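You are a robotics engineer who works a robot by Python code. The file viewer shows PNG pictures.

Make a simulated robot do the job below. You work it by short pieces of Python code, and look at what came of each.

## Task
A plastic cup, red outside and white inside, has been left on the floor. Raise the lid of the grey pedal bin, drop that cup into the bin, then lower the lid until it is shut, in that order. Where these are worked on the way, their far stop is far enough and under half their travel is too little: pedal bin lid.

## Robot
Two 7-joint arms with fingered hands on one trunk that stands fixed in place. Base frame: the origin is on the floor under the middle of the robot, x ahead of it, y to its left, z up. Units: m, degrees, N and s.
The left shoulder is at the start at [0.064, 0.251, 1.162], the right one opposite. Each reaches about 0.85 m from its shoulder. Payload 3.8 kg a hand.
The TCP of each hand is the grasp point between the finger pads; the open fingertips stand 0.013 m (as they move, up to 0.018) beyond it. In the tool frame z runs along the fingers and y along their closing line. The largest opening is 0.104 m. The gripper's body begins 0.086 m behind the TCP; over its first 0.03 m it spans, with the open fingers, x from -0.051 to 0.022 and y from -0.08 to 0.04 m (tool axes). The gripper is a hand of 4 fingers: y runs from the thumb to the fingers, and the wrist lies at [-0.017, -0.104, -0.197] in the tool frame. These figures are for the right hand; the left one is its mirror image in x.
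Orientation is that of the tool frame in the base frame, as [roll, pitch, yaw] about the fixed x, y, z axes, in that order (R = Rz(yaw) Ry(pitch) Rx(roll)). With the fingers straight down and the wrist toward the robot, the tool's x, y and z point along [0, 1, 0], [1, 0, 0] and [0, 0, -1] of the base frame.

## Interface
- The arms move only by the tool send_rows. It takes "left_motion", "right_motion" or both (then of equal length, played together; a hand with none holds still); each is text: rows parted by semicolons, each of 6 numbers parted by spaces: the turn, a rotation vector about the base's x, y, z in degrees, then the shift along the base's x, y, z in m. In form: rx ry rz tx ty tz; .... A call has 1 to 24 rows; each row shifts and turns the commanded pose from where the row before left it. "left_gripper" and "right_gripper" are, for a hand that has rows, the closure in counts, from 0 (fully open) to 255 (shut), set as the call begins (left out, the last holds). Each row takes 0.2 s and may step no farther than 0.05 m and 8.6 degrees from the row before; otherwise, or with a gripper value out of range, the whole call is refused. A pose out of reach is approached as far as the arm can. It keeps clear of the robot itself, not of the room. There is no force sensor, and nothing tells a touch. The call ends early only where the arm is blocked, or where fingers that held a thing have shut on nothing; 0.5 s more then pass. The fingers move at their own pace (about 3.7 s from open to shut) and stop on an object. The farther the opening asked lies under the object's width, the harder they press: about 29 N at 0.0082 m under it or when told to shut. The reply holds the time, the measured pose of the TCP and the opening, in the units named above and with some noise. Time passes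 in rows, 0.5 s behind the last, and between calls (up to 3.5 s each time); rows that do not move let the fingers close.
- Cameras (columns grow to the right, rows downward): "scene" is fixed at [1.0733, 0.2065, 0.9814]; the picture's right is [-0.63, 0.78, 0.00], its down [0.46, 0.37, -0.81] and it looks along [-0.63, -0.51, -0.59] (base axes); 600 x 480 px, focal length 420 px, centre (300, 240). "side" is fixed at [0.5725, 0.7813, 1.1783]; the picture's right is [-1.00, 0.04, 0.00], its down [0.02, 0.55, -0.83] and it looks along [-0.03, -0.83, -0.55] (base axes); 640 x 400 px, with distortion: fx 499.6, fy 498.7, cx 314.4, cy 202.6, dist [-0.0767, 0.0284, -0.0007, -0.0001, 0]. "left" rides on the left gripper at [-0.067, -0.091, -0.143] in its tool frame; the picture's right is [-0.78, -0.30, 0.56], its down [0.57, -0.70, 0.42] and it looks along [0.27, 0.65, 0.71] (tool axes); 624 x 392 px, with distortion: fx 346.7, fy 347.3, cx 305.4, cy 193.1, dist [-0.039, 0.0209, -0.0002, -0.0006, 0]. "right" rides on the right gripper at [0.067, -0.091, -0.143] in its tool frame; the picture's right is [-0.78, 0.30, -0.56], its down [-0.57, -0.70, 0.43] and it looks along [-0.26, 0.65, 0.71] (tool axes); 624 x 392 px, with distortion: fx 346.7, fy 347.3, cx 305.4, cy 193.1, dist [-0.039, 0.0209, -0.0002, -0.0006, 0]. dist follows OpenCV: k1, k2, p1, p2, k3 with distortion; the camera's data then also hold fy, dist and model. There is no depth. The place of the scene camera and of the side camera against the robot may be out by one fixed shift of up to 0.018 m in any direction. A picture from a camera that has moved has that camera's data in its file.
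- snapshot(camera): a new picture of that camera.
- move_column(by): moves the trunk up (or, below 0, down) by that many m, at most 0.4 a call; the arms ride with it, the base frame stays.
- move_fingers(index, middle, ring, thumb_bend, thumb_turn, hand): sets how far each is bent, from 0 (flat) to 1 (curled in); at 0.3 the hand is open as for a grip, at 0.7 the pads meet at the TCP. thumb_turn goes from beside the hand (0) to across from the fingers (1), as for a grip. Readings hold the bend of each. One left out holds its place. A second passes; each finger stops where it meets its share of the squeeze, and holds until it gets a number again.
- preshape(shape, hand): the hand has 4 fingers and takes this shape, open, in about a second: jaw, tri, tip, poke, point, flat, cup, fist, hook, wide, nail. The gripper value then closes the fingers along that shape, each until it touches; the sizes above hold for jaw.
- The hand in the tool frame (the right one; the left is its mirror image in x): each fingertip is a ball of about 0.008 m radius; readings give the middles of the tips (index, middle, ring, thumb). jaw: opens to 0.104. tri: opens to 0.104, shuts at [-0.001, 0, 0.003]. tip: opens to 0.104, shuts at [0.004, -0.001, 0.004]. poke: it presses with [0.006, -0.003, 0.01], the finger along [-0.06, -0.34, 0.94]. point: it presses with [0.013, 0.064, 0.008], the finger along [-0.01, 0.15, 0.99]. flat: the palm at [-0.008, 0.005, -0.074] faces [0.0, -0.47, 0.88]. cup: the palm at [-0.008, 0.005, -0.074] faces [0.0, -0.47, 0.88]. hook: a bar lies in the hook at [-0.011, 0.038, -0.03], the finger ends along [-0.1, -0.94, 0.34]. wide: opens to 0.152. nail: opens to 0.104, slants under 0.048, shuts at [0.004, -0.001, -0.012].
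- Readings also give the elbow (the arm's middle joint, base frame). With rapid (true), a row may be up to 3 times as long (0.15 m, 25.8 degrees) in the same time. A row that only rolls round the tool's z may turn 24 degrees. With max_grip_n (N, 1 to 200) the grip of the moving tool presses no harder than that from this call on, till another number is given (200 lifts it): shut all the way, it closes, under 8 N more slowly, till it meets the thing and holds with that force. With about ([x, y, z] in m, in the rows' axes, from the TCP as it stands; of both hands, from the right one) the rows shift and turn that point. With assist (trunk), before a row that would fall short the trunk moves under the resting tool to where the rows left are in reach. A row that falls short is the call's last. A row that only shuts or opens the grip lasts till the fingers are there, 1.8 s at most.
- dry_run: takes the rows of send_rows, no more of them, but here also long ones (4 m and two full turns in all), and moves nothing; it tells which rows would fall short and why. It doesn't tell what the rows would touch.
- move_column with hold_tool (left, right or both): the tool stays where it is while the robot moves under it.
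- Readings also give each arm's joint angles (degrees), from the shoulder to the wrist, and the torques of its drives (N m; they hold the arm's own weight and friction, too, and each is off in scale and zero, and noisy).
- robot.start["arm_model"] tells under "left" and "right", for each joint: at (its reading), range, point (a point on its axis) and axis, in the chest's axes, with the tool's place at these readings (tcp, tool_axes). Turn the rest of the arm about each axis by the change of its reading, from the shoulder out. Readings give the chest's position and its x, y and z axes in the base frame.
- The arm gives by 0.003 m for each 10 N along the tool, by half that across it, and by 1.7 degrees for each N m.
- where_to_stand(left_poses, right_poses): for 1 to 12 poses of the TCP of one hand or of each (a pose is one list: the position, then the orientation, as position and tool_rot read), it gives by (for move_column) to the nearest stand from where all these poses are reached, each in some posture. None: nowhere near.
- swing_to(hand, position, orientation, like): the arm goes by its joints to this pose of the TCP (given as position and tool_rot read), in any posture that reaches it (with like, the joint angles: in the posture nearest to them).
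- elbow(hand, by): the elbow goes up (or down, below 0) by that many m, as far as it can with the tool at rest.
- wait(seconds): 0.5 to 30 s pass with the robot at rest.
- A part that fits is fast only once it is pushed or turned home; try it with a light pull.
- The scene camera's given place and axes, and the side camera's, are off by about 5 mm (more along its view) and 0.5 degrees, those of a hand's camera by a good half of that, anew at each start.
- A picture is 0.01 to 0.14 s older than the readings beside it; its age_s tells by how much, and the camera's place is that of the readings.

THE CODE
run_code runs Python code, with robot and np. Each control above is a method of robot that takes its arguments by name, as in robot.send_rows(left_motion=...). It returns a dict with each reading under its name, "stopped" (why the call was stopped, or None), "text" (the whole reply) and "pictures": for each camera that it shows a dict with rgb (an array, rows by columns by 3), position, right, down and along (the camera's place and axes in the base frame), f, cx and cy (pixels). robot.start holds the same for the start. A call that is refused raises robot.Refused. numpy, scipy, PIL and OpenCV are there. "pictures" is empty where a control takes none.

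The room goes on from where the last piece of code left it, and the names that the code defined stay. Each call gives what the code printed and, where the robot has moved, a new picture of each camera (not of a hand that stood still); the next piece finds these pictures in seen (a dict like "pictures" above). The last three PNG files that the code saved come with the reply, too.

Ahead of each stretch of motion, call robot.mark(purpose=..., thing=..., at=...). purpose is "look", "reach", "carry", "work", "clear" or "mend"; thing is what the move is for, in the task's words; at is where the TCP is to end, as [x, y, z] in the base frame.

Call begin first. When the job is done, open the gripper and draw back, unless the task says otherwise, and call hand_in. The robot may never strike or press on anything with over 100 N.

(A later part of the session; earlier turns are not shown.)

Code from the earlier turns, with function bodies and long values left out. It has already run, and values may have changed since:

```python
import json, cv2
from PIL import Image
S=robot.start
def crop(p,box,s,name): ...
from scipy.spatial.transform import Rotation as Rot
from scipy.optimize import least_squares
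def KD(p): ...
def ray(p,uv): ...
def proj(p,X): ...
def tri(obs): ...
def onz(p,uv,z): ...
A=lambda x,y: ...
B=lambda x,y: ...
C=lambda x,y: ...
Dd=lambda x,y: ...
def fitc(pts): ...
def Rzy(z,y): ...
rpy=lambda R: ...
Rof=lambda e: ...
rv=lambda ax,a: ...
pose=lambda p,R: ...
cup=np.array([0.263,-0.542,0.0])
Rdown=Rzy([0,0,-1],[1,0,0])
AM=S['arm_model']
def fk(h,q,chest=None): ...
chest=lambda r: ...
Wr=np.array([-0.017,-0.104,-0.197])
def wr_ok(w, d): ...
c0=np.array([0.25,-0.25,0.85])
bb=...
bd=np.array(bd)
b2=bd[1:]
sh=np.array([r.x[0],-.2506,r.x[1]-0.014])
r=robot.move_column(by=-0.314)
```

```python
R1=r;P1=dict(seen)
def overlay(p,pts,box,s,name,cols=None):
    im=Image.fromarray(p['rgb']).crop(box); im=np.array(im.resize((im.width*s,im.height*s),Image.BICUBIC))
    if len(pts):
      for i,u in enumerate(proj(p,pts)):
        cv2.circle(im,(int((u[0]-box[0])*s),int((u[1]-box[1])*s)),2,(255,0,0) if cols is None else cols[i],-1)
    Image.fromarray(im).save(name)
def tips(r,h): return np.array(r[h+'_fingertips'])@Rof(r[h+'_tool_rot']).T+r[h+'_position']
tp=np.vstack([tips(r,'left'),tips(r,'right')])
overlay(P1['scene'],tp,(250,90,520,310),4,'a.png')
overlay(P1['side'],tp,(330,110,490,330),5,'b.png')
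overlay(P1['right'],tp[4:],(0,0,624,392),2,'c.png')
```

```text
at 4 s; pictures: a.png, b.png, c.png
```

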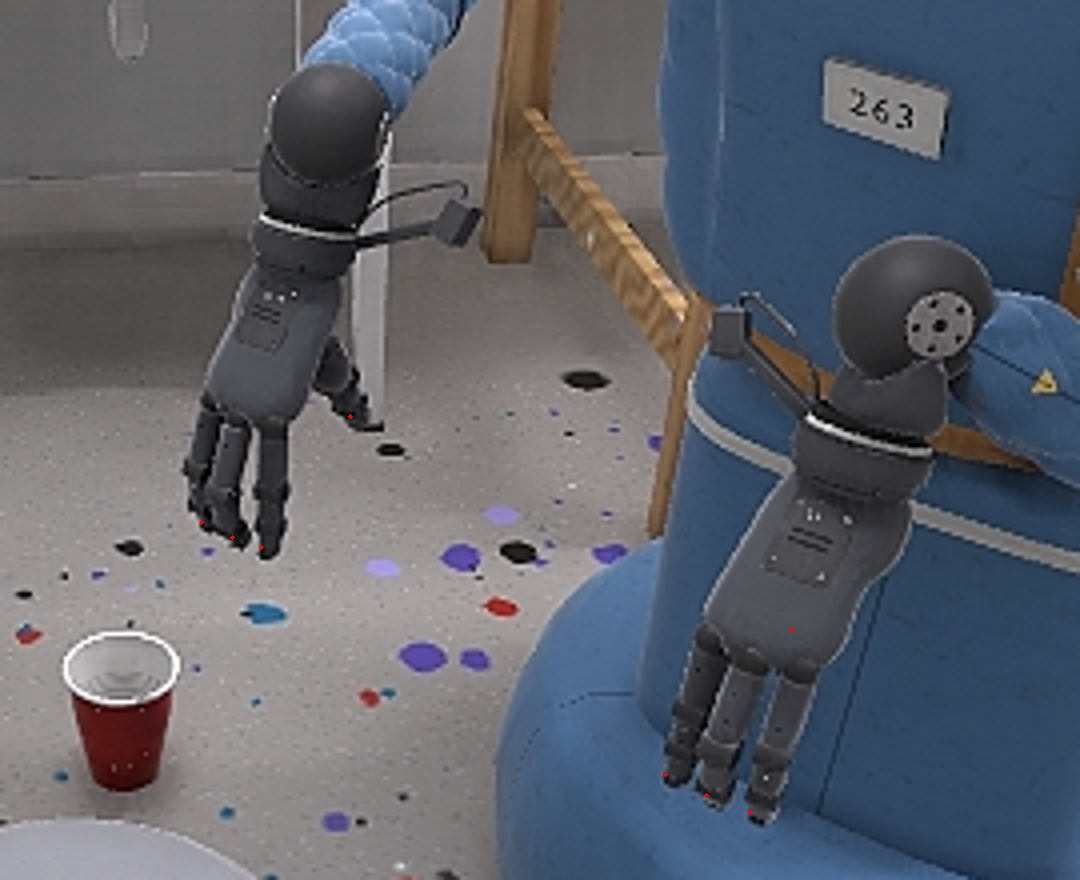

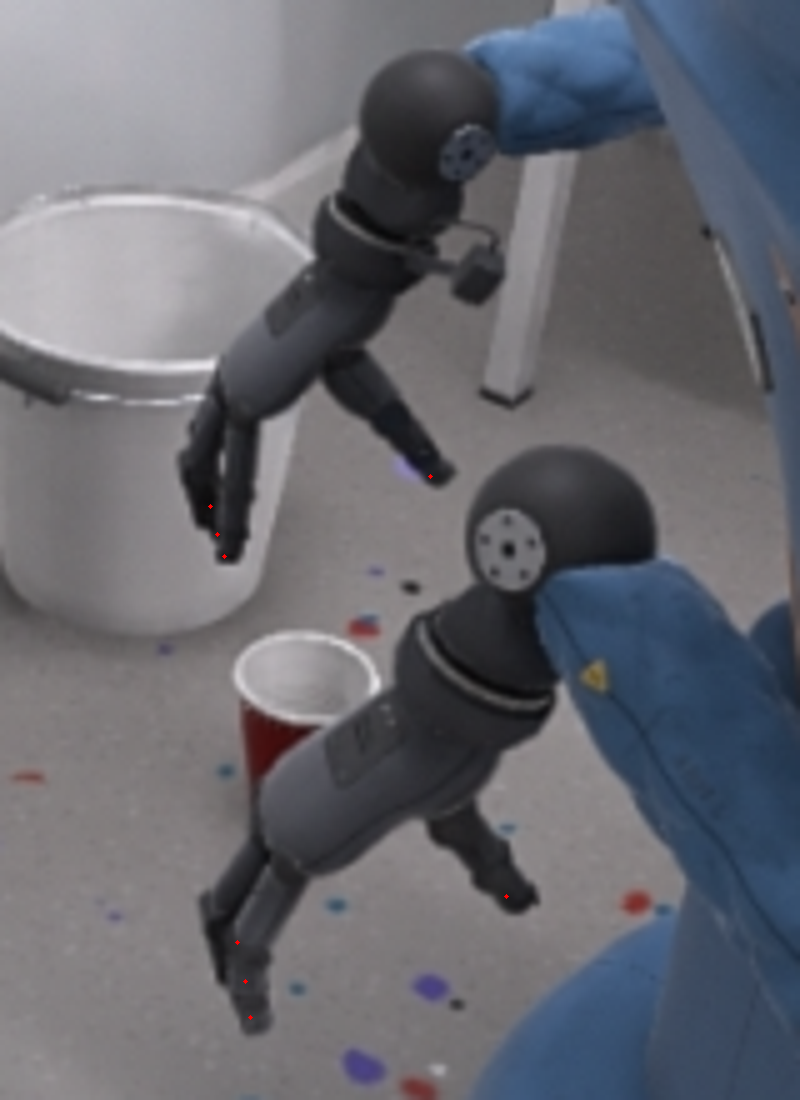

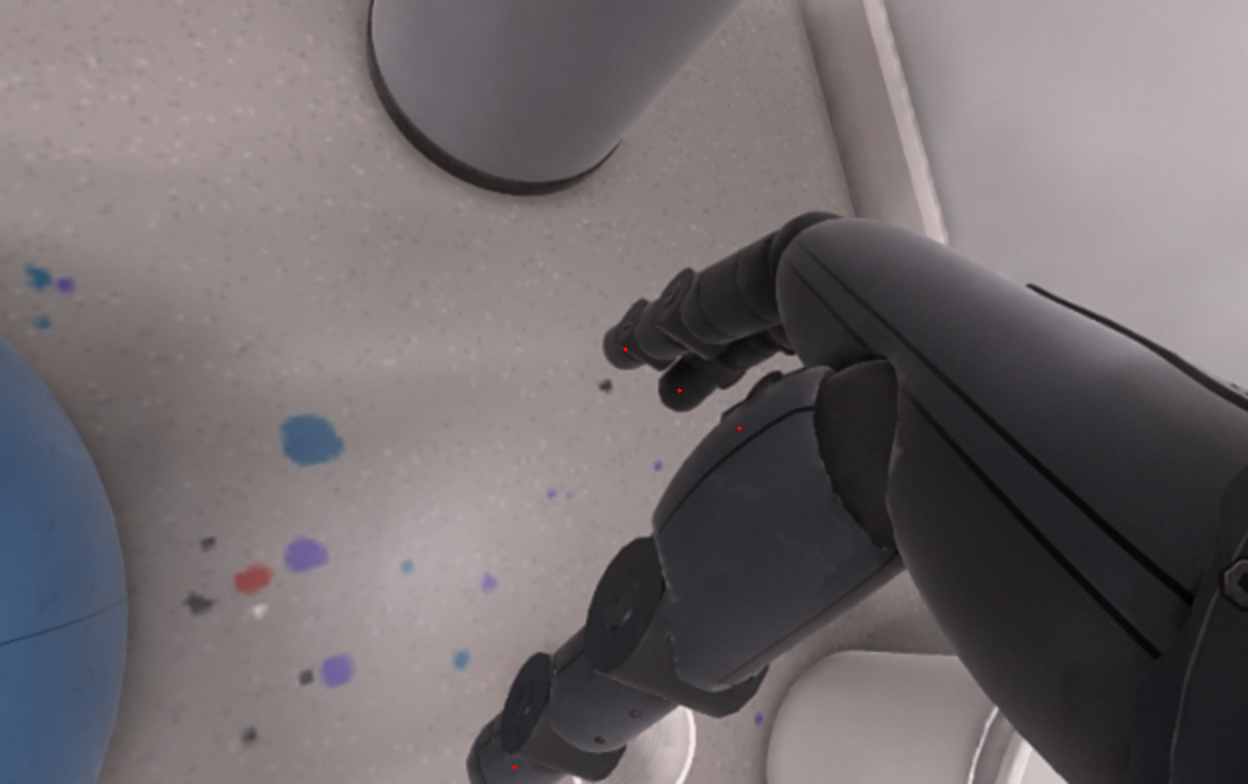

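```python
from scipy.spatial.transform import Slerp
CH=chest(R1)
shL=fk('left',R1['left_joint angles'],CH)[2][1];shR=fk('right',R1['right_joint angles'],CH)[2][1];print(shL,shR)
Wl=Wr*[-1,1,1]
up=np.array([0,0,1.])
binc=np.array([0.704,-0.186,0.357]);u0=np.array([0.306,0.952,0]);u0/=np.linalg.norm(u0);ax=np.cross(u0,up)
H=binc-0.125*u0
def lidpose(th,psi,phi,rr=0.26,tt=-0.02,nn=0):
    Rl=rv(ax,th);u=Rl@u0;n=Rl@up
    R=Rzy(-u*np.cos(np.radians(psi))+ax*np.sin(np.radians(psi)),-n)@rv([1,0,0],phi)
    return H+rr*u+tt*ax+nn*n,R
for th in (0,30,60,75,90,100,110):
  for psi in (40,55):
    print(th,psi,[round(np.linalg.norm(p+R@Wl-shL),3) for p,R in [lidpose(th,psi,ph) for ph in (-10,0,10,20,30,40,50)]])
def cur(r,h): return np.array(r[h+'_position']),Rof(r[h+'_tool_rot'])
def rows(start,poses):
    p,R=start;out=[]
    for q,Q in poses:
        w=Rot.from_matrix(Q@R.T).as_rotvec(degrees=True);d=q-p
        assert np.linalg.norm(w)<=8.6 and np.linalg.norm(d)<=0.05,(np.linalg.norm(w),np.linalg.norm(d))
        out.append(' '.join('%.3f'%v for v in w)+' '+' '.join('%.5f'%v for v in d));p,R=q,Q
    return '; '.join(out)
def ease(n,k=2):
    w=np.ones(n)
    for i in range(k):
        w[i]=min(w[i],(i+1)/(k+1));w[-1-i]=min(w[-1-i],(i+1)/(k+1))
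    return np.clip(np.cumsum(w)/w.sum(),0,1)
def bez(c,s):
    c=[np.array(x,float) for x in c]
    while len(c)>1:c=[(1-s)*a+s*b for a,b in zip(c,c[1:])]
    return c[0]
def path(start,end,n,via=(),k=2):
    sl=Slerp([0,1],Rot.from_matrix([start[1],end[1]]))
    c=[start[0],*via,end[0]];T=np.linspace(0,1,200);X=np.array([bez(c,t) for t in T]);L=np.r_[0,np.cumsum(np.linalg.norm(np.diff(X,axis=0),axis=1)+1e-12)]
    return [(bez(c,np.interp(s*L[-1],L,T)),sl(s).as_matrix()) for s in ease(n,k)]
Rg=rv(up,-80)@rv([0,1,0],6)@Rdown
pg=cup+[0,0,0.092]+0.043*(rv(up,-80)@[1,0,0])+0.007*Rg[:,0]
print(pg,np.linalg.norm(pg+Rg@Wr-shR))
pl,Rl0=lidpose(0,42,0)
preL=(pl-0.05*Rl0[:,2],Rl0);preR=(pg-0.06*Rg[:,2],Rg)
print(np.degrees(Rot.from_matrix(Rl0@cur(R1,'left')[1].T).magnitude()))
PL=path(cur(R1,'left'),preL,20,via=[[0.56,0.07,0.38]]);PR=path(cur(R1,'right'),preR,20,via=[[0.285,-0.58,0.33]])
d=robot.dry_run(left_motion=rows(cur(R1,'left'),PL+path(preL,(pl,Rl0),3,k=0)),right_motion=rows(cur(R1,'right'),PR+path(preR,(pg,Rg),3,k=0)))
print(d)
```

```text
[0.1985 0.251  0.8408] [ 0.1988 -0.2503  0.8407]
0 40 [np.float64(0.583), np.float64(0.593), np.float64(0.61), np.float64(0.633), np.float64(0.66), np.float64(0.691), np.float64(0.724)]
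0 55 [np.float64(0.563), np.float64(0.57), np.float64(0.585), np.float64(0.608), np.float64(0.636), np.float64(0.669), np.float64(0.704)]
30 40 [np.float64(0.515), np.float64(0.503), np.float64(0.501), np.float64(0.507), np.float64(0.522), np.float64(0.544), np.float64(0.571)]
30 55 [np.float64(0.505), np.float64(0.492), np.float64(0.488), np.float64(0.493), np.float64(0.508), np.float64(0.531), np.float64(0.561)]
60 40 [np.float64(0.57), np.float64(0.539), np.float64(0.514), np.float64(0.496), np.float64(0.487), np.float64(0.486), np.float64(0.494)]
60 55 [np.float64(0.563), np.float64(0.531), np.float64(0.505), np.float64(0.486), np.float64(0.476), np.float64(0.475), np.float64(0.484)]
75 40 [np.float64(0.634), np.float64(0.599), np.float64(0.568), np.float64(0.542), np.float64(0.521), np.float64(0.509), np.float64(0.504)]
75 55 [np.float64(0.625), np.float64(0.589), np.float64(0.556), np.float64(0.528), np.float64(0.507), np.float64(0.494), np.float64(0.491)]
90 40 [np.float64(0.709), np.float64(0.674), np.float64(0.641), np.float64(0.61), np.float64(0.583), np.float64(0.561), np.float64(0.547)]
90 55 [np.float64(0.698), np.float64(0.66), np.float64(0.624), np.float64(0.591), np.float64(0.563), np.float64(0.542), np.float64(0.528)]
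100 40 [np.float64(0.763), np.float64(0.728), np.float64(0.695), np.float64(0.662), np.float64(0.633), np.float64(0.608), np.float64(0.589)]
100 55 [np.float64(0.748), np.float64(0.711), np.float64(0.674), np.float64(0.64), np.float64(0.61), np.float64(0.584), np.float64(0.566)]
110 40 [np.float64(0.816), np.float64(0.783), np.float64(0.75), np.float64(0.718), np.float64(0.687), np.float64(0.66), np.float64(0.638)]
110 55 [np.float64(0.798), np.float64(0.762), np.float64(0.726), np.float64(0.692), np.float64(0.66), np.float64(0.632), np.float64(0.61)]
[ 0.2774 -0.5831  0.092 ] 0.6004217977768003
128.2983454516114
{'stopped': None, 'text': 'every row is in reach\nleft fingertips at the last pose, as now bent (base frame): [[0.738, -0.049, 0.298], [0.718, -0.059, 0.297], [0.694, -0.066, 0.297], [0.726, -0.052, 0.417]]\nright fingertips at the last pose, as now bent (base frame): [[0.299, -0.638, 0.085], [0.276, -0.643, 0.084], [0.253, -0.647, 0.088], [0.266, -0.524, 0.099]]', 'every row is in reach': '', 'left fingertips at the last pose, as now bent (base frame)': [[0.738, -0.049, 0.298], [0.718, -0.059, 0.297], [0.694, -0.066, 0.297], [0.726, -0.052, 0.417]], 'right fingertips at the last pose, as now bent (base frame)': [[0.299, -0.638, 0.085], [0.276, -0.643, 0.084], [0.253, -0.647, 0.088], [0.266, -0.524, 0.099]], 'pictures': {}}
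at 4 s; pictures: scene, side
```

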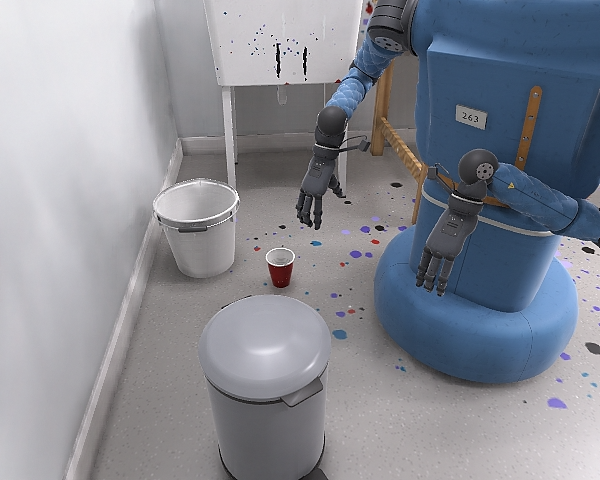

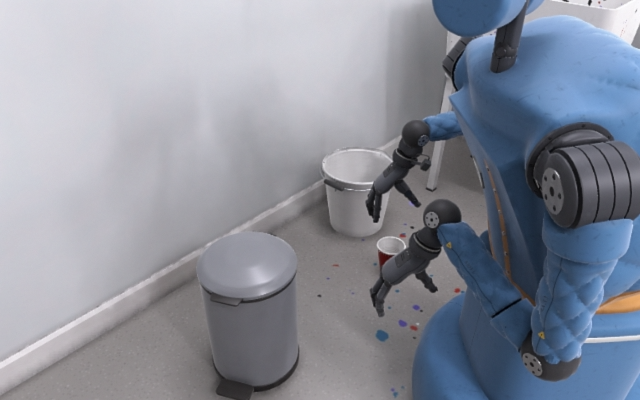

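```python
def rowsL(start,poses):
    p,R=start;out=[]
    for q,Q in poses:
        w=Rot.from_matrix(Q@R.T).as_rotvec(degrees=True);d=q-p
        out.append(' '.join('%.3f'%v for v in w)+' '+' '.join('%.5f'%v for v in d));p,R=q,Q
    return '; '.join(out)
psi_of=lambda th:np.interp(th,[0,90,110],[42,50,55]);phi_of=lambda th:np.interp(th,[0,40,75,90,100,110],[0,0,10,22,37,52])
ths=list(range(0,90,10))+[85,90,95,100,105,110]
d=robot.dry_run(left_motion=rowsL(cur(R1,'left'),[PL[6],PL[12],preL]+[lidpose(t,psi_of(t),phi_of(t)) for t in ths]))
print(list(enumerate(ths,4)));print(d['text'])
```

```text
[(4, 0), (5, 10), (6, 20), (7, 30), (8, 40), (9, 50), (10, 60), (11, 70), (12, 80), (13, 85), (14, 90), (15, 95), (16, 100), (17, 105), (18, 110)]
left hand would fall short: row 12, 13, 14, 15, 16, 17, 18 (row 12: joint 2, 7 at its end (1 is at the shoulder); short by 0.032 m and 5.0 degrees; no clear posture reaches the last pose from here; with assist the robot looks for a place from which the rows are in reach)
left fingertips at the last pose, as now bent (base frame): [[0.675, -0.361, 0.596], [0.666, -0.351, 0.578], [0.654, -0.338, 0.562], [0.569, -0.414, 0.614]]
at 4 s; pictures: scene, side
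```

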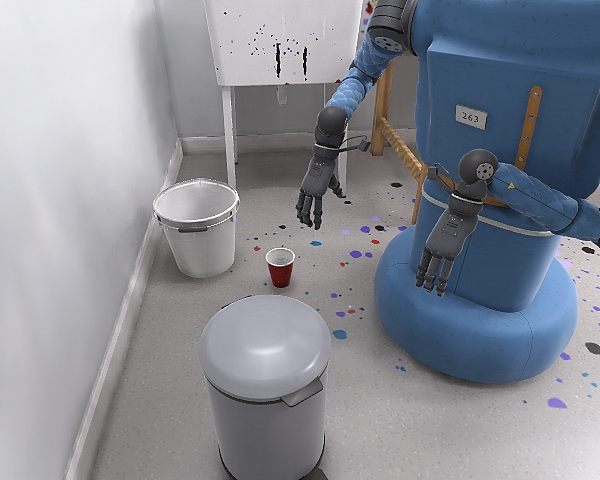

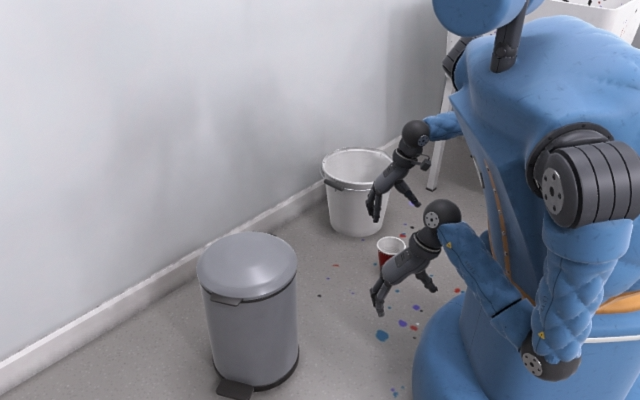

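```python
def rod(a,ang):
    a=a/np.linalg.norm(a);K=np.array([[0,-a[2],a[1]],[a[2],0,-a[0]],[-a[1],a[0],0]]);t=np.radians(ang);return np.eye(3)+np.sin(t)*K+(1-np.cos(t))*K@K
rv=lambda a,ang:rod(np.array(a,float),ang)
def wrist_gap(h,w,mar=4):
    lo,hi=np.array(AM[h]['range']).T;lo=lo[:4]+mar;hi=hi[:4]-mar;lo[3]=28
    best=9
    for q0 in ([60,0,-50*(1 if h=='left' else -1),60],):
        r=least_squares(lambda q:fk(h,[*q,0,0,0],CH)[2][5]-w,q0,bounds=(lo,hi),xtol=1e-4,ftol=1e-4,gtol=1e-9,max_nfev=30);best=min(best,np.linalg.norm(r.fun))
    return best
def lidpose2(th,psi,phi,sgn,rr=0.26,tt=-0.02,nn=0):
    Rl=rv(ax,th);u=Rl@u0;n=Rl@up
    R=Rzy(-u*np.cos(np.radians(psi))+ax*np.sin(np.radians(psi)),sgn*n)@rv([1,0,0],phi)
    return H+rr*u+tt*ax+nn*n,R
for h,W in(('left',Wl),('right',Wr)):
  for sgn in(-1,1):
    for psi in (45,65,85):
      o=[]
      for th in (0,20,45,70,80,90,100,110):
        f=None
        for ph in range(0,95,5):
            p,R=lidpose2(th,psi,ph,sgn)
            if wrist_gap(h,p+R@W)<0.002:f=ph;break
        o.append(f)
      print(h,'thumb top' if sgn<0 else 'thumb under',psi,o)
```

```text
left thumb top 45 [0, 0, 0, 10, 30, 50, 75, None]
left thumb top 65 [0, 0, 0, 15, 30, 45, 65, None]
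left thumb top 85 [0, 0, 0, 20, 30, 45, 60, None]
left thumb under 45 [50, 10, 0, 0, 0, 0, None, None]
left thumb under 65 [35, 5, 0, 0, 0, 0, None, None]
left thumb under 85 [50, 20, 0, 0, 0, 0, None, None]
right thumb top 45 [None, None, 0, 0, 0, 0, 0, 0]
right thumb top 65 [None, 0, 0, 0, 0, 0, 0, 0]
right thumb top 85 [0, 0, 0, 0, 0, 0, 0, 0]
right thumb under 45 [None, 40, 0, 0, 0, 0, 0, 0]
right thumb under 65 [60, 25, 0, 0, 0, 0, 0, 0]
right thumb under 85 [45, 25, 0, 0, 0, 0, 0, 0]
at 4 s; pictures: none, as the robot has not moved
```

```python
def lidp(th,psi,phi,itip=(-0.005,0.018,0.004),rr=0.259,tt=-0.007,nn=-0.0095,roll=0):
    p,R=lidpose2(th,psi,phi,-1,rr,tt,nn);R=R@rv([0,0,1],roll);return p-R@np.array(itip),R
pl,Rl0=lidp(0,45,0);preL=(pl-0.05*Rl0[:,2]-[0,0,0.006],Rl0);print(pl,preL[0],np.linalg.norm(pl+Rl0@Wl-shL))
PL=path(cur(R1,'left'),preL,20,via=[[0.56,0.07,0.38]])
for pe in (50,70):
  psi_of=lambda th:np.interp(th,[0,30,90,110],[45,45,pe,pe]);phi_of=lambda th:np.interp(th,[0,30,70,80,90,100,110],[0,0,20,30,45,65,85])
  d=robot.dry_run(left_motion=rowsL(cur(R1,'left'),[PL[6],PL[12],preL]+[lidp(t,psi_of(t),phi_of(t)) for t in ths]))
  print(d['text'])
```

```text
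[ 0.7321 -0.055   0.3655] [ 0.7092 -0.0105  0.3595] 0.583589232251054
left hand would fall short: row 18 (row 18: joint 2 at its end (1 is at the shoulder); short by 0.012 m and 4.0 degrees; no clear posture reaches the last pose from here; it does with the tool turned by [-12.0, -1.0, 9.0] degrees about the base axes; with assist the robot looks for a place from which the rows are in reach)
left fingertips at the last pose, as now bent (base frame): [[0.672, -0.378, 0.585], [0.66, -0.369, 0.568], [0.648, -0.355, 0.552], [0.569, -0.377, 0.646]]
every row is in reach
left fingertips at the last pose, as now bent (base frame): [[0.676, -0.384, 0.598], [0.671, -0.376, 0.577], [0.666, -0.362, 0.557], [0.56, -0.365, 0.623]]
at 4 s; pictures: scene, side
```

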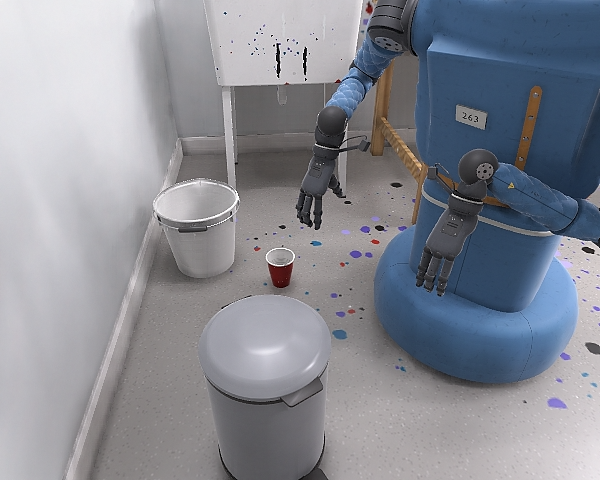

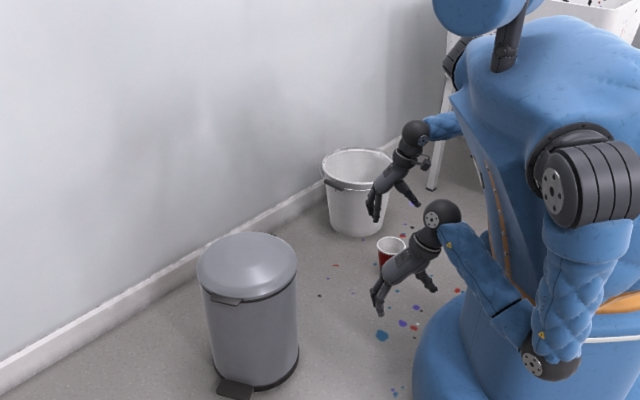

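```python
robot.mark(purpose="reach",thing="plastic cup (right hand) and pedal bin lid (left hand)",at=[float(v) for v in pg])
r=robot.preshape(shape="tip",hand="left")
preR=(pg-0.065*Rg[:,2],Rg)
PL=path(cur(r,'left'),preL,18,via=[[0.56,0.07,0.38]]);PR=path(cur(r,'right'),preR,18,via=[[0.285,-0.58,0.33]])
r=robot.send_rows(left_motion=rows(cur(r,'left'),PL),right_motion=rows(cur(r,'right'),PR),left_gripper=185,right_gripper=155)
print(r['text'])
```

```text
time: 9.8
left_position: [0.7099, -0.0109, 0.3619]
left_tool_rot: [-90.0, -0.1, -152.9]
left_gripper_width: 0.0283
left_shape: tip
left_bend: [0.59, 0.93, 0.95, 0.6, 1.0]
left_fingertips: [[-0.0093, 0.0211, 0.0033], [0.0113, -0.0032, -0.0449], [0.0298, -0.0066, -0.0532], [-0.0002, -0.0229, 0.0029]]
left_joint angles: [49.8, 5.8, -30.6, 63.0, 62.2, -43.6, 117.3]
left_joint torques: [17.13, -2.2, 2.08, 5.66, 0.62, 0.38, -0.02]
left_elbow: [0.3374, 0.2702, 0.5484]
right_position: [0.2782, -0.59, 0.1592]
right_tool_rot: [-174.0, 0.3, 9.7]
right_gripper_width: 0.042
right_shape: jaw
right_bend: [0.55, 0.55, 0.54, 0.54, 1.0]
right_fingertips: [[0.0089, 0.0282, 0.0042], [-0.0109, 0.0278, 0.0029], [-0.0321, 0.0286, 0.0006], [0.0001, -0.0286, 0.003]]
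right_joint angles: [3.8, 11.5, 35.5, 69.7, -3.3, -35.8, 56.4]
right_joint torques: [-2.99, 7.88, 2.18, 3.77, -0.24, 0.48, 0.01]
right_elbow: [0.088, -0.3323, 0.5515]
left joints allow a turn about the tool's z of: [90.0, -40.0]
right joints allow a turn about the tool's z of: [90.0, -80.0]
trunk travel left (down, up): [0.0, 0.756]
chest position: [0.1833, -0.0008, 0.8489]
chest axes: [[0.8787, 0.0004, -0.4773], [0.0, 1.0, 0.0009], [0.4773, -0.0008, 0.8787]]
at 10 s; pictures: scene, right, left, side
```

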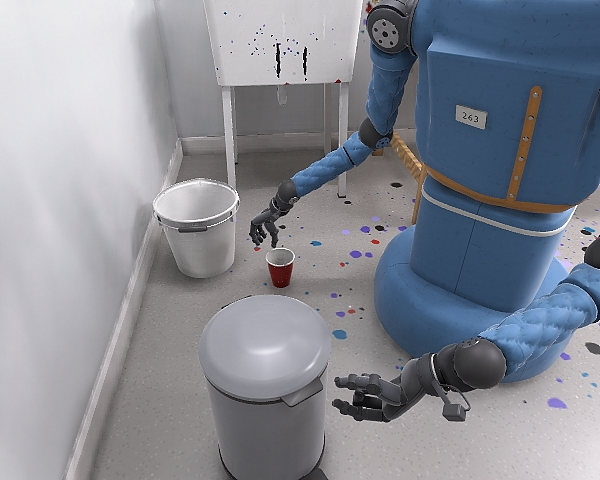

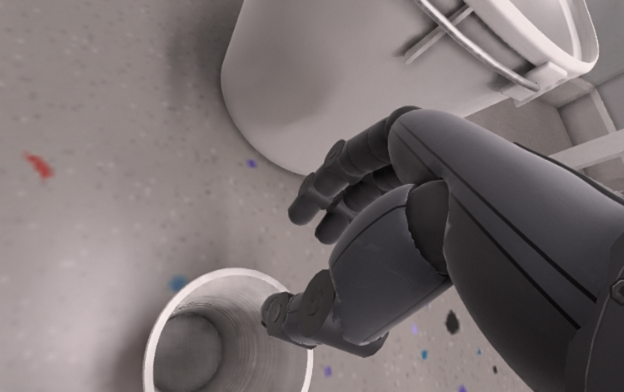

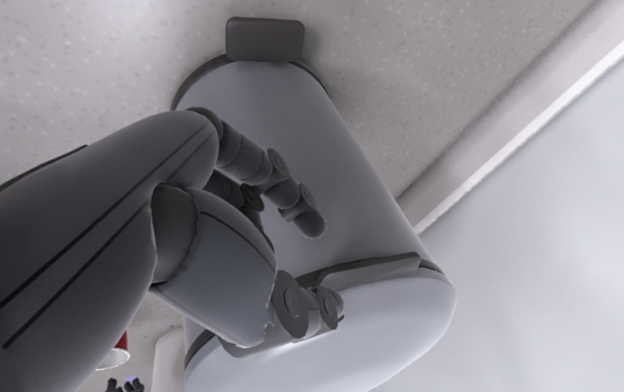

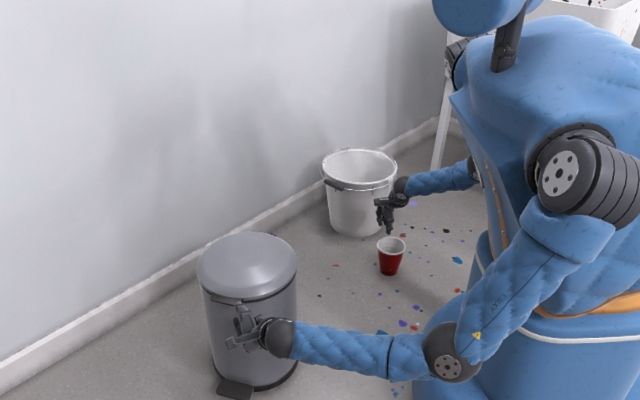

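```python
R2=r;P2=dict(seen)
def tabpts(th,Hh=None):
    Hh=H if Hh is None else Hh
    Rl=rv(ax,th);return np.array([Hh+Rl@(H-Hh+rr*u0+tt*ax) for rr,tt in [(0.245,.035),(0.27,.035),(0.27,0),(0.27,-.035),(0.245,-.035)]])
overlay(P2['left'],np.vstack([tips(r,'left'),tabpts(0)]),(250,170,480,350),5,'a.png')
overlay(P2['scene'],np.vstack([tips(r,'left'),tabpts(0)]),(260,340,420,450),7,'b.png')
an=np.linspace(0,2*np.pi,36)
overlay(P2['right'],np.vstack([tips(r,'right'),cup+np.c_[0.048*np.cos(an),0.048*np.sin(an),0*an+.114]]),(120,170,380,392),4,'c.png')
```

```text
at 10 s; pictures: a.png, b.png, c.png
```

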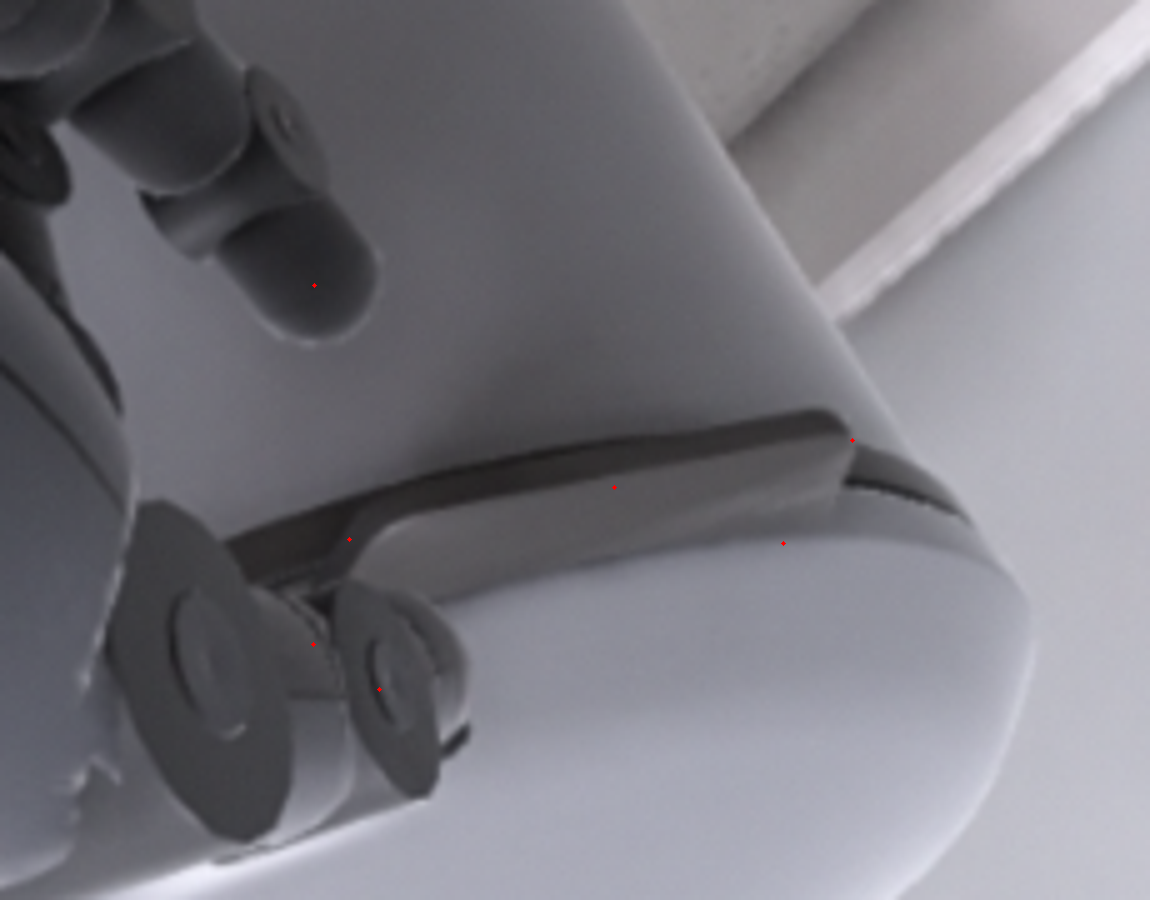

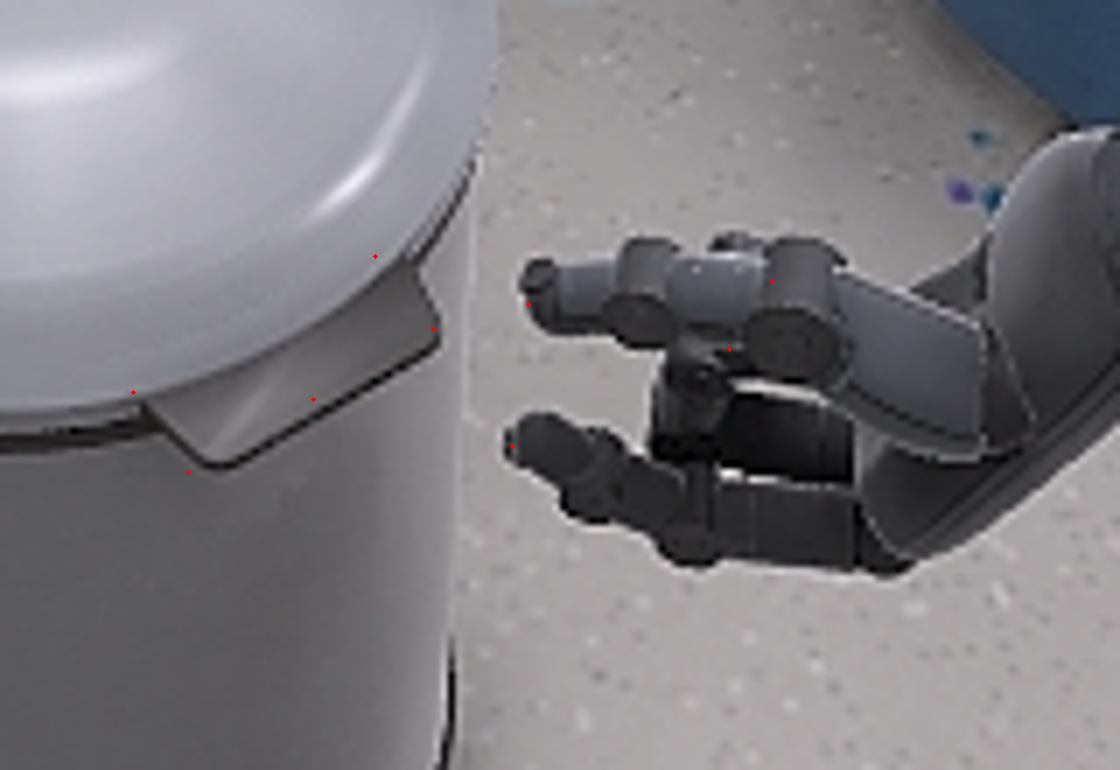

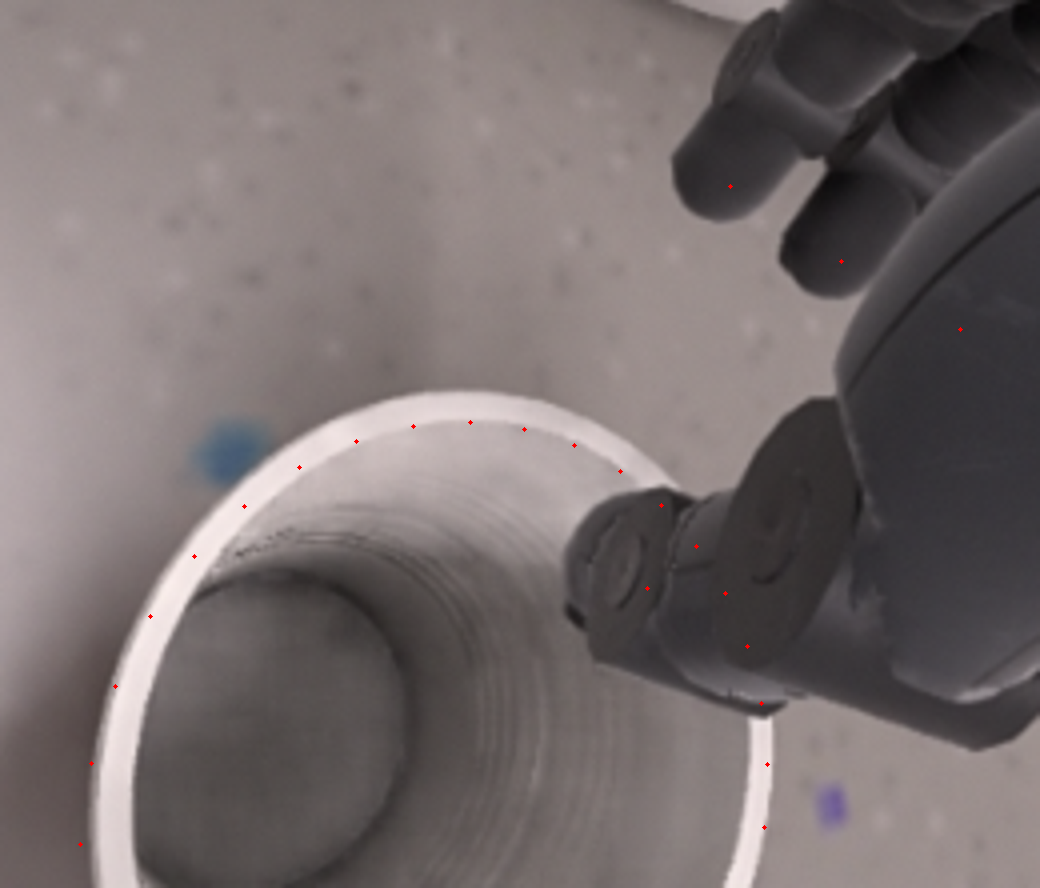

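```python
E=lambda x,y:(250+x/5,170+y/5)
F=lambda x,y:(260+(x-23)/7,340+(y+5)/7)
G=lambda x,y:(120+(x+6)/4,170+(y+14)/4)
lc=lambda X:np.array([(X-binc)@u0,(X-binc)@ax,X[2]])
for a_,b_ in (((862,428),(215,470)),((375,527),(447,335))):
    X,e=tri([(P2['left'],E(*a_)),(P2['scene'],F(*b_))]);print(X,lc(X),e)
for z in (.11,.114,.118):
    print(z,fitc([onz(P2['right'],G(*u),z) for u in [(115,860),(118,740),(170,590),(290,460),(465,405),(620,455),(762,760),(742,870)]]))
print('lid edge',[lc(onz(P2['scene'],F(*u),0.367)) for u in [(140,400),(280,350),(410,255)]],[lc(onz(P2['left'],E(*u),0.367)) for u in [(450,600),(600,562),(800,538),(950,548)]])
print('black rim low',[lc(onz(P2['left'],E(*u),0.348)) for u in [(230,540),(400,485),(600,438),(880,452)]])
```

```text
[ 0.7824 -0.0571  0.3571] [0.1468 0.0352 0.3571] [array([-0.5,  1. ]), array([-0. ,  0.5])]
[ 0.7184 -0.0377  0.3563] [ 0.1456 -0.0317  0.3563] [array([ 0. , -0.1]), array([ 0., -0.])]
0.11 (array([ 0.2616, -0.5459,  0.0471]), np.float64(0.00046142597484474107))
0.114 (array([ 0.2631, -0.5451,  0.0462]), np.float64(0.00045216968582732775))
0.118 (array([ 0.2645, -0.5443,  0.0453]), np.float64(0.00044291339695683163))
lid edge [array([0.1266, 0.0431, 0.367 ]), array([0.1332, 0.0085, 0.367 ]), array([ 0.1282, -0.0325,  0.367 ])] [array([ 0.1451, -0.0261,  0.367 ]), array([ 0.1467, -0.0072,  0.367 ]), array([0.1417, 0.0227, 0.367 ]), array([0.129 , 0.0523, 0.367 ])]
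black rim low [array([ 0.1338, -0.0454,  0.348 ]), array([ 0.1394, -0.0241,  0.348 ]), array([0.1418, 0.0031, 0.348 ]), array([0.1234, 0.0552, 0.348 ])]
at 10 s; pictures: none, as the robot has not moved
```

```python
cup=np.array([0.263,-0.545,0])
pg=cup+[0,0,0.095]+0.042*(rv(up,-80)@[1,0,0])+0.006*Rg[:,0]
itip=np.array([-0.0082,0.017,0.0037])
pl,Rl0=lidp(0,45,0,itip,rr=0.261,tt=-0.005,nn=-0.018)
robot.mark(purpose="reach",thing="plastic cup (right hand) and pedal bin lid (left hand)",at=[float(v) for v in pg])
r=robot.send_rows(left_motion=rows(cur(r,'left'),path(cur(r,'left'),(pl,Rl0),5,k=1)),right_motion=rows(cur(r,'right'),path(cur(r,'right'),(pg,Rg),5,k=1)),left_gripper=205)
print(pl,pg);print(r['text'])
def show(r,th=None):
    pL=robot.snapshot(camera='left')['pictures']['left'];pS=robot.snapshot(camera='scene')['pictures']['scene']
    pts=np.vstack([tips(r,'left')[[0,3]],tabpts(th)])
    overlay(pL,pts,(200,160,480,370),4,'a.png')
    u=proj(pS,pts[0])[0].astype(int);overlay(pS,pts,(u[0]-80,u[1]-60,u[0]+80,u[1]+60),6,'b.png');return pL,pS
pL,pS=show(r,0)
```

```text
[ 0.7319 -0.0554  0.356 ] [ 0.2762 -0.5853  0.095 ]
time: 11.3
left_position: [0.7318, -0.0549, 0.3549]
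left_tool_rot: [-89.9, -0.2, -152.9]
left_gripper_width: 0.0189
left_shape: tip
left_bend: [0.63, 0.93, 0.95, 0.63, 1.0]
left_fingertips: [[-0.0078, 0.0165, 0.0035], [0.0112, -0.0029, -0.0463], [0.0305, -0.0071, -0.0539], [0.0, -0.0182, 0.0026]]
left_joint angles: [56.6, -0.9, -33.1, 49.6, 64.4, -39.0, 113.7]
left_joint torques: [20.23, -3.7, 1.53, 5.1, 0.79, 0.44, -0.09]
left_elbow: [0.369, 0.2321, 0.5692]
right_position: [0.2751, -0.5844, 0.0963]
right_tool_rot: [-174.1, 0.3, 9.7]
right_gripper_width: 0.042
right_shape: jaw
right_bend: [0.55, 0.55, 0.54, 0.54, 1.0]
right_fingertips: [[0.0089, 0.0282, 0.0042], [-0.0109, 0.0278, 0.0029], [-0.0321, 0.0286, 0.0006], [0.0001, -0.0286, 0.003]]
right_joint angles: [14.7, 13.3, 37.0, 44.5, -12.6, -20.3, 59.9]
right_joint torques: [-0.27, 7.63, 1.41, 2.81, -0.32, 0.62, 0.12]
right_elbow: [0.1453, -0.3409, 0.5351]
left joints allow a turn about the tool's z of: [80.0, -20.0]
right joints allow a turn about the tool's z of: [50.0, -40.0]
trunk travel left (down, up): [0.0, 0.756]
chest position: [0.183, -0.0014, 0.8487]
chest axes: [[0.8785, 0.0005, -0.4778], [0.0, 1.0, 0.0011], [0.4778, -0.0009, 0.8785]]
at 11 s; pictures: scene, right, left, side, a.png, b.png
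```

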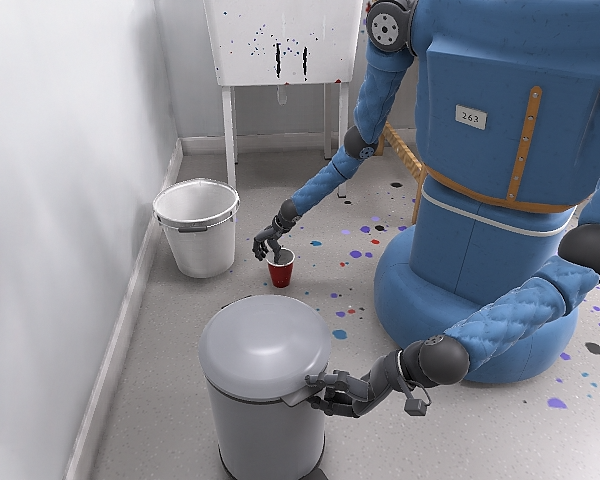

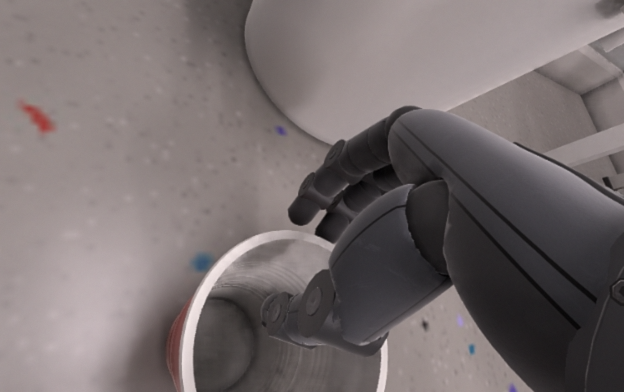

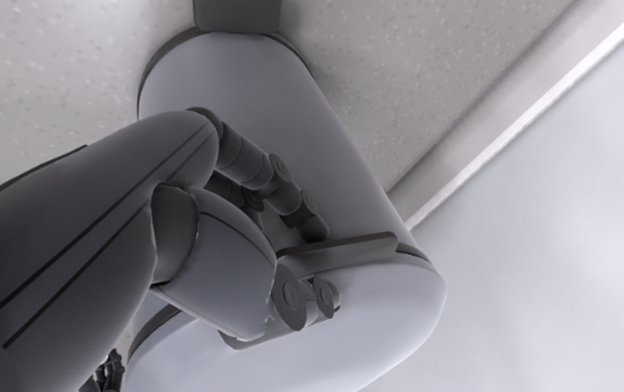

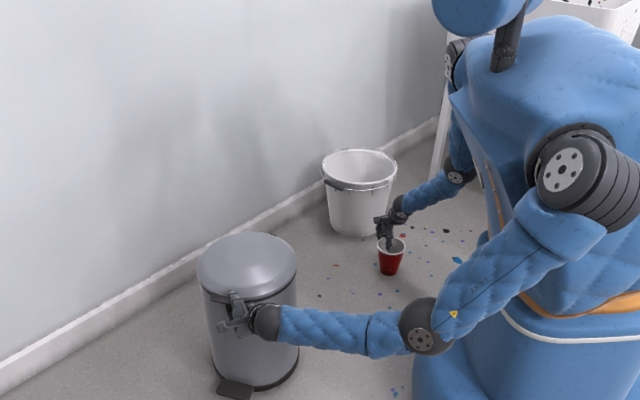

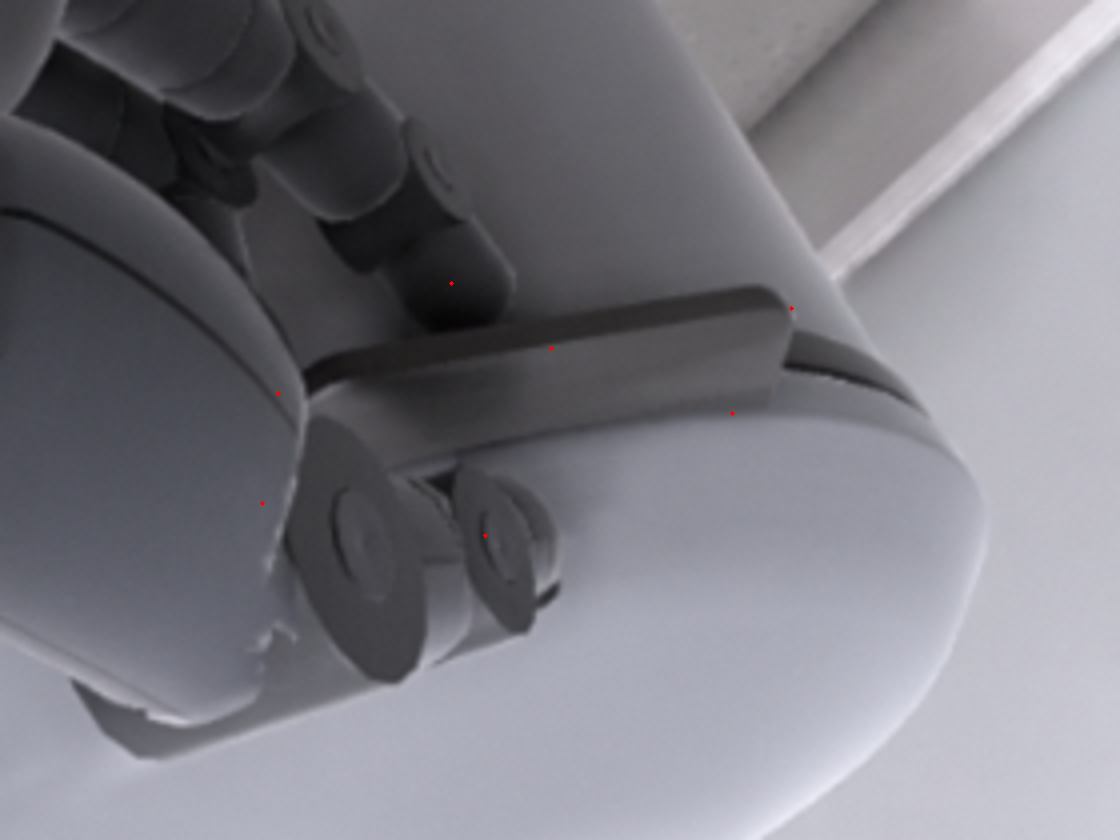

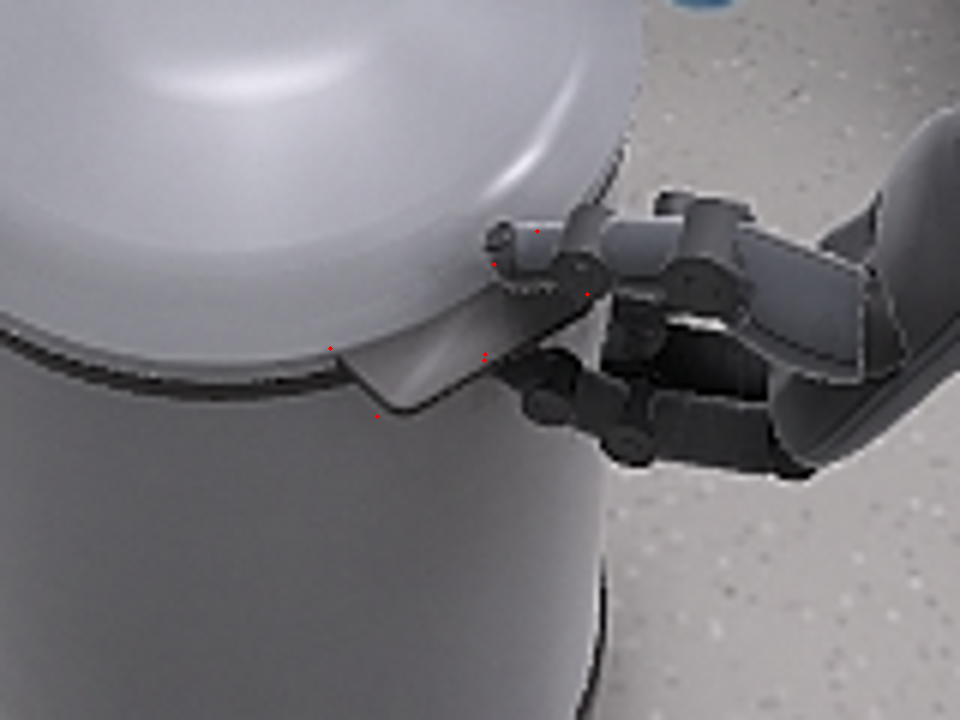

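```python
R3=r;P3=dict(seen)
itip=np.array(r['left_fingertips'][0])
psi_of=lambda th:np.interp(th,[0,30,90,110],[45,45,68,70]);phi_of=lambda th:np.interp(th,[0,30,70,80,90,100,110],[0,0,18,28,43,65,85])
rr_of=lambda th:np.interp(th,[0,6,40,90],[.261,.261,.257,.254])
LP=lambda th:lidp(th,psi_of(th),phi_of(th),itip,rr=rr_of(th),tt=-0.005,nn=-0.0125)
T=[-1.3+41.3*s for s in ease(12,2)]
robot.mark(purpose="work",thing="pedal bin lid",at=[float(v) for v in LP(85)[0]])
r=robot.send_rows(left_motion=rows(cur(r,'left'),[LP(t) for t in T]))
print(LP(40)[0]);print(r['text'])
pL,pS=show(r,40)
```

```text
[ 0.7116 -0.1176  0.5233]
time: 14.1
left_position: [0.7112, -0.1169, 0.5235]
left_tool_rot: [-114.3, 28.9, -156.3]
left_gripper_width: 0.0196
left_shape: tip
left_bend: [0.63, 0.93, 0.95, 0.62, 1.0]
left_fingertips: [[-0.0078, 0.0165, 0.0035], [0.0112, -0.0029, -0.0463], [0.0305, -0.0071, -0.0539], [-0.0002, -0.0183, 0.0031]]
left_joint angles: [67.4, -1.7, -56.9, 86.7, 9.3, -76.0, 167.1]
left_joint torques: [20.49, -6.59, 4.09, 5.42, -0.54, 0.57, 0.0]
left_elbow: [0.4113, 0.2172, 0.6037]
right_position: [0.2754, -0.5846, 0.0961]
right_tool_rot: [-174.0, 0.3, 9.7]
right_gripper_width: 0.042
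right_shape: jaw
right_bend: [0.55, 0.55, 0.54, 0.54, 1.0]
right_fingertips: [[0.0089, 0.0282, 0.0042], [-0.0109, 0.0278, 0.0029], [-0.0321, 0.0286, 0.0006], [0.0001, -0.0286, 0.003]]
right_joint angles: [14.8, 13.3, 37.0, 44.3, -12.7, -20.3, 59.9]
right_joint torques: [-1.36, 8.18, 1.16, 3.21, -0.08, 0.42, 0.04]
right_elbow: [0.1478, -0.3432, 0.5335]
left joints allow a turn about the tool's z of: [300.0, -60.0]
trunk travel left (down, up): [0.0, 0.756]
chest position: [0.1829, -0.0016, 0.8488]
chest axes: [[0.8786, 0.0007, -0.4776], [0.0, 1.0, 0.0013], [0.4776, -0.0011, 0.8786]]
at 14 s; pictures: scene, left, side, a.png, b.png
```

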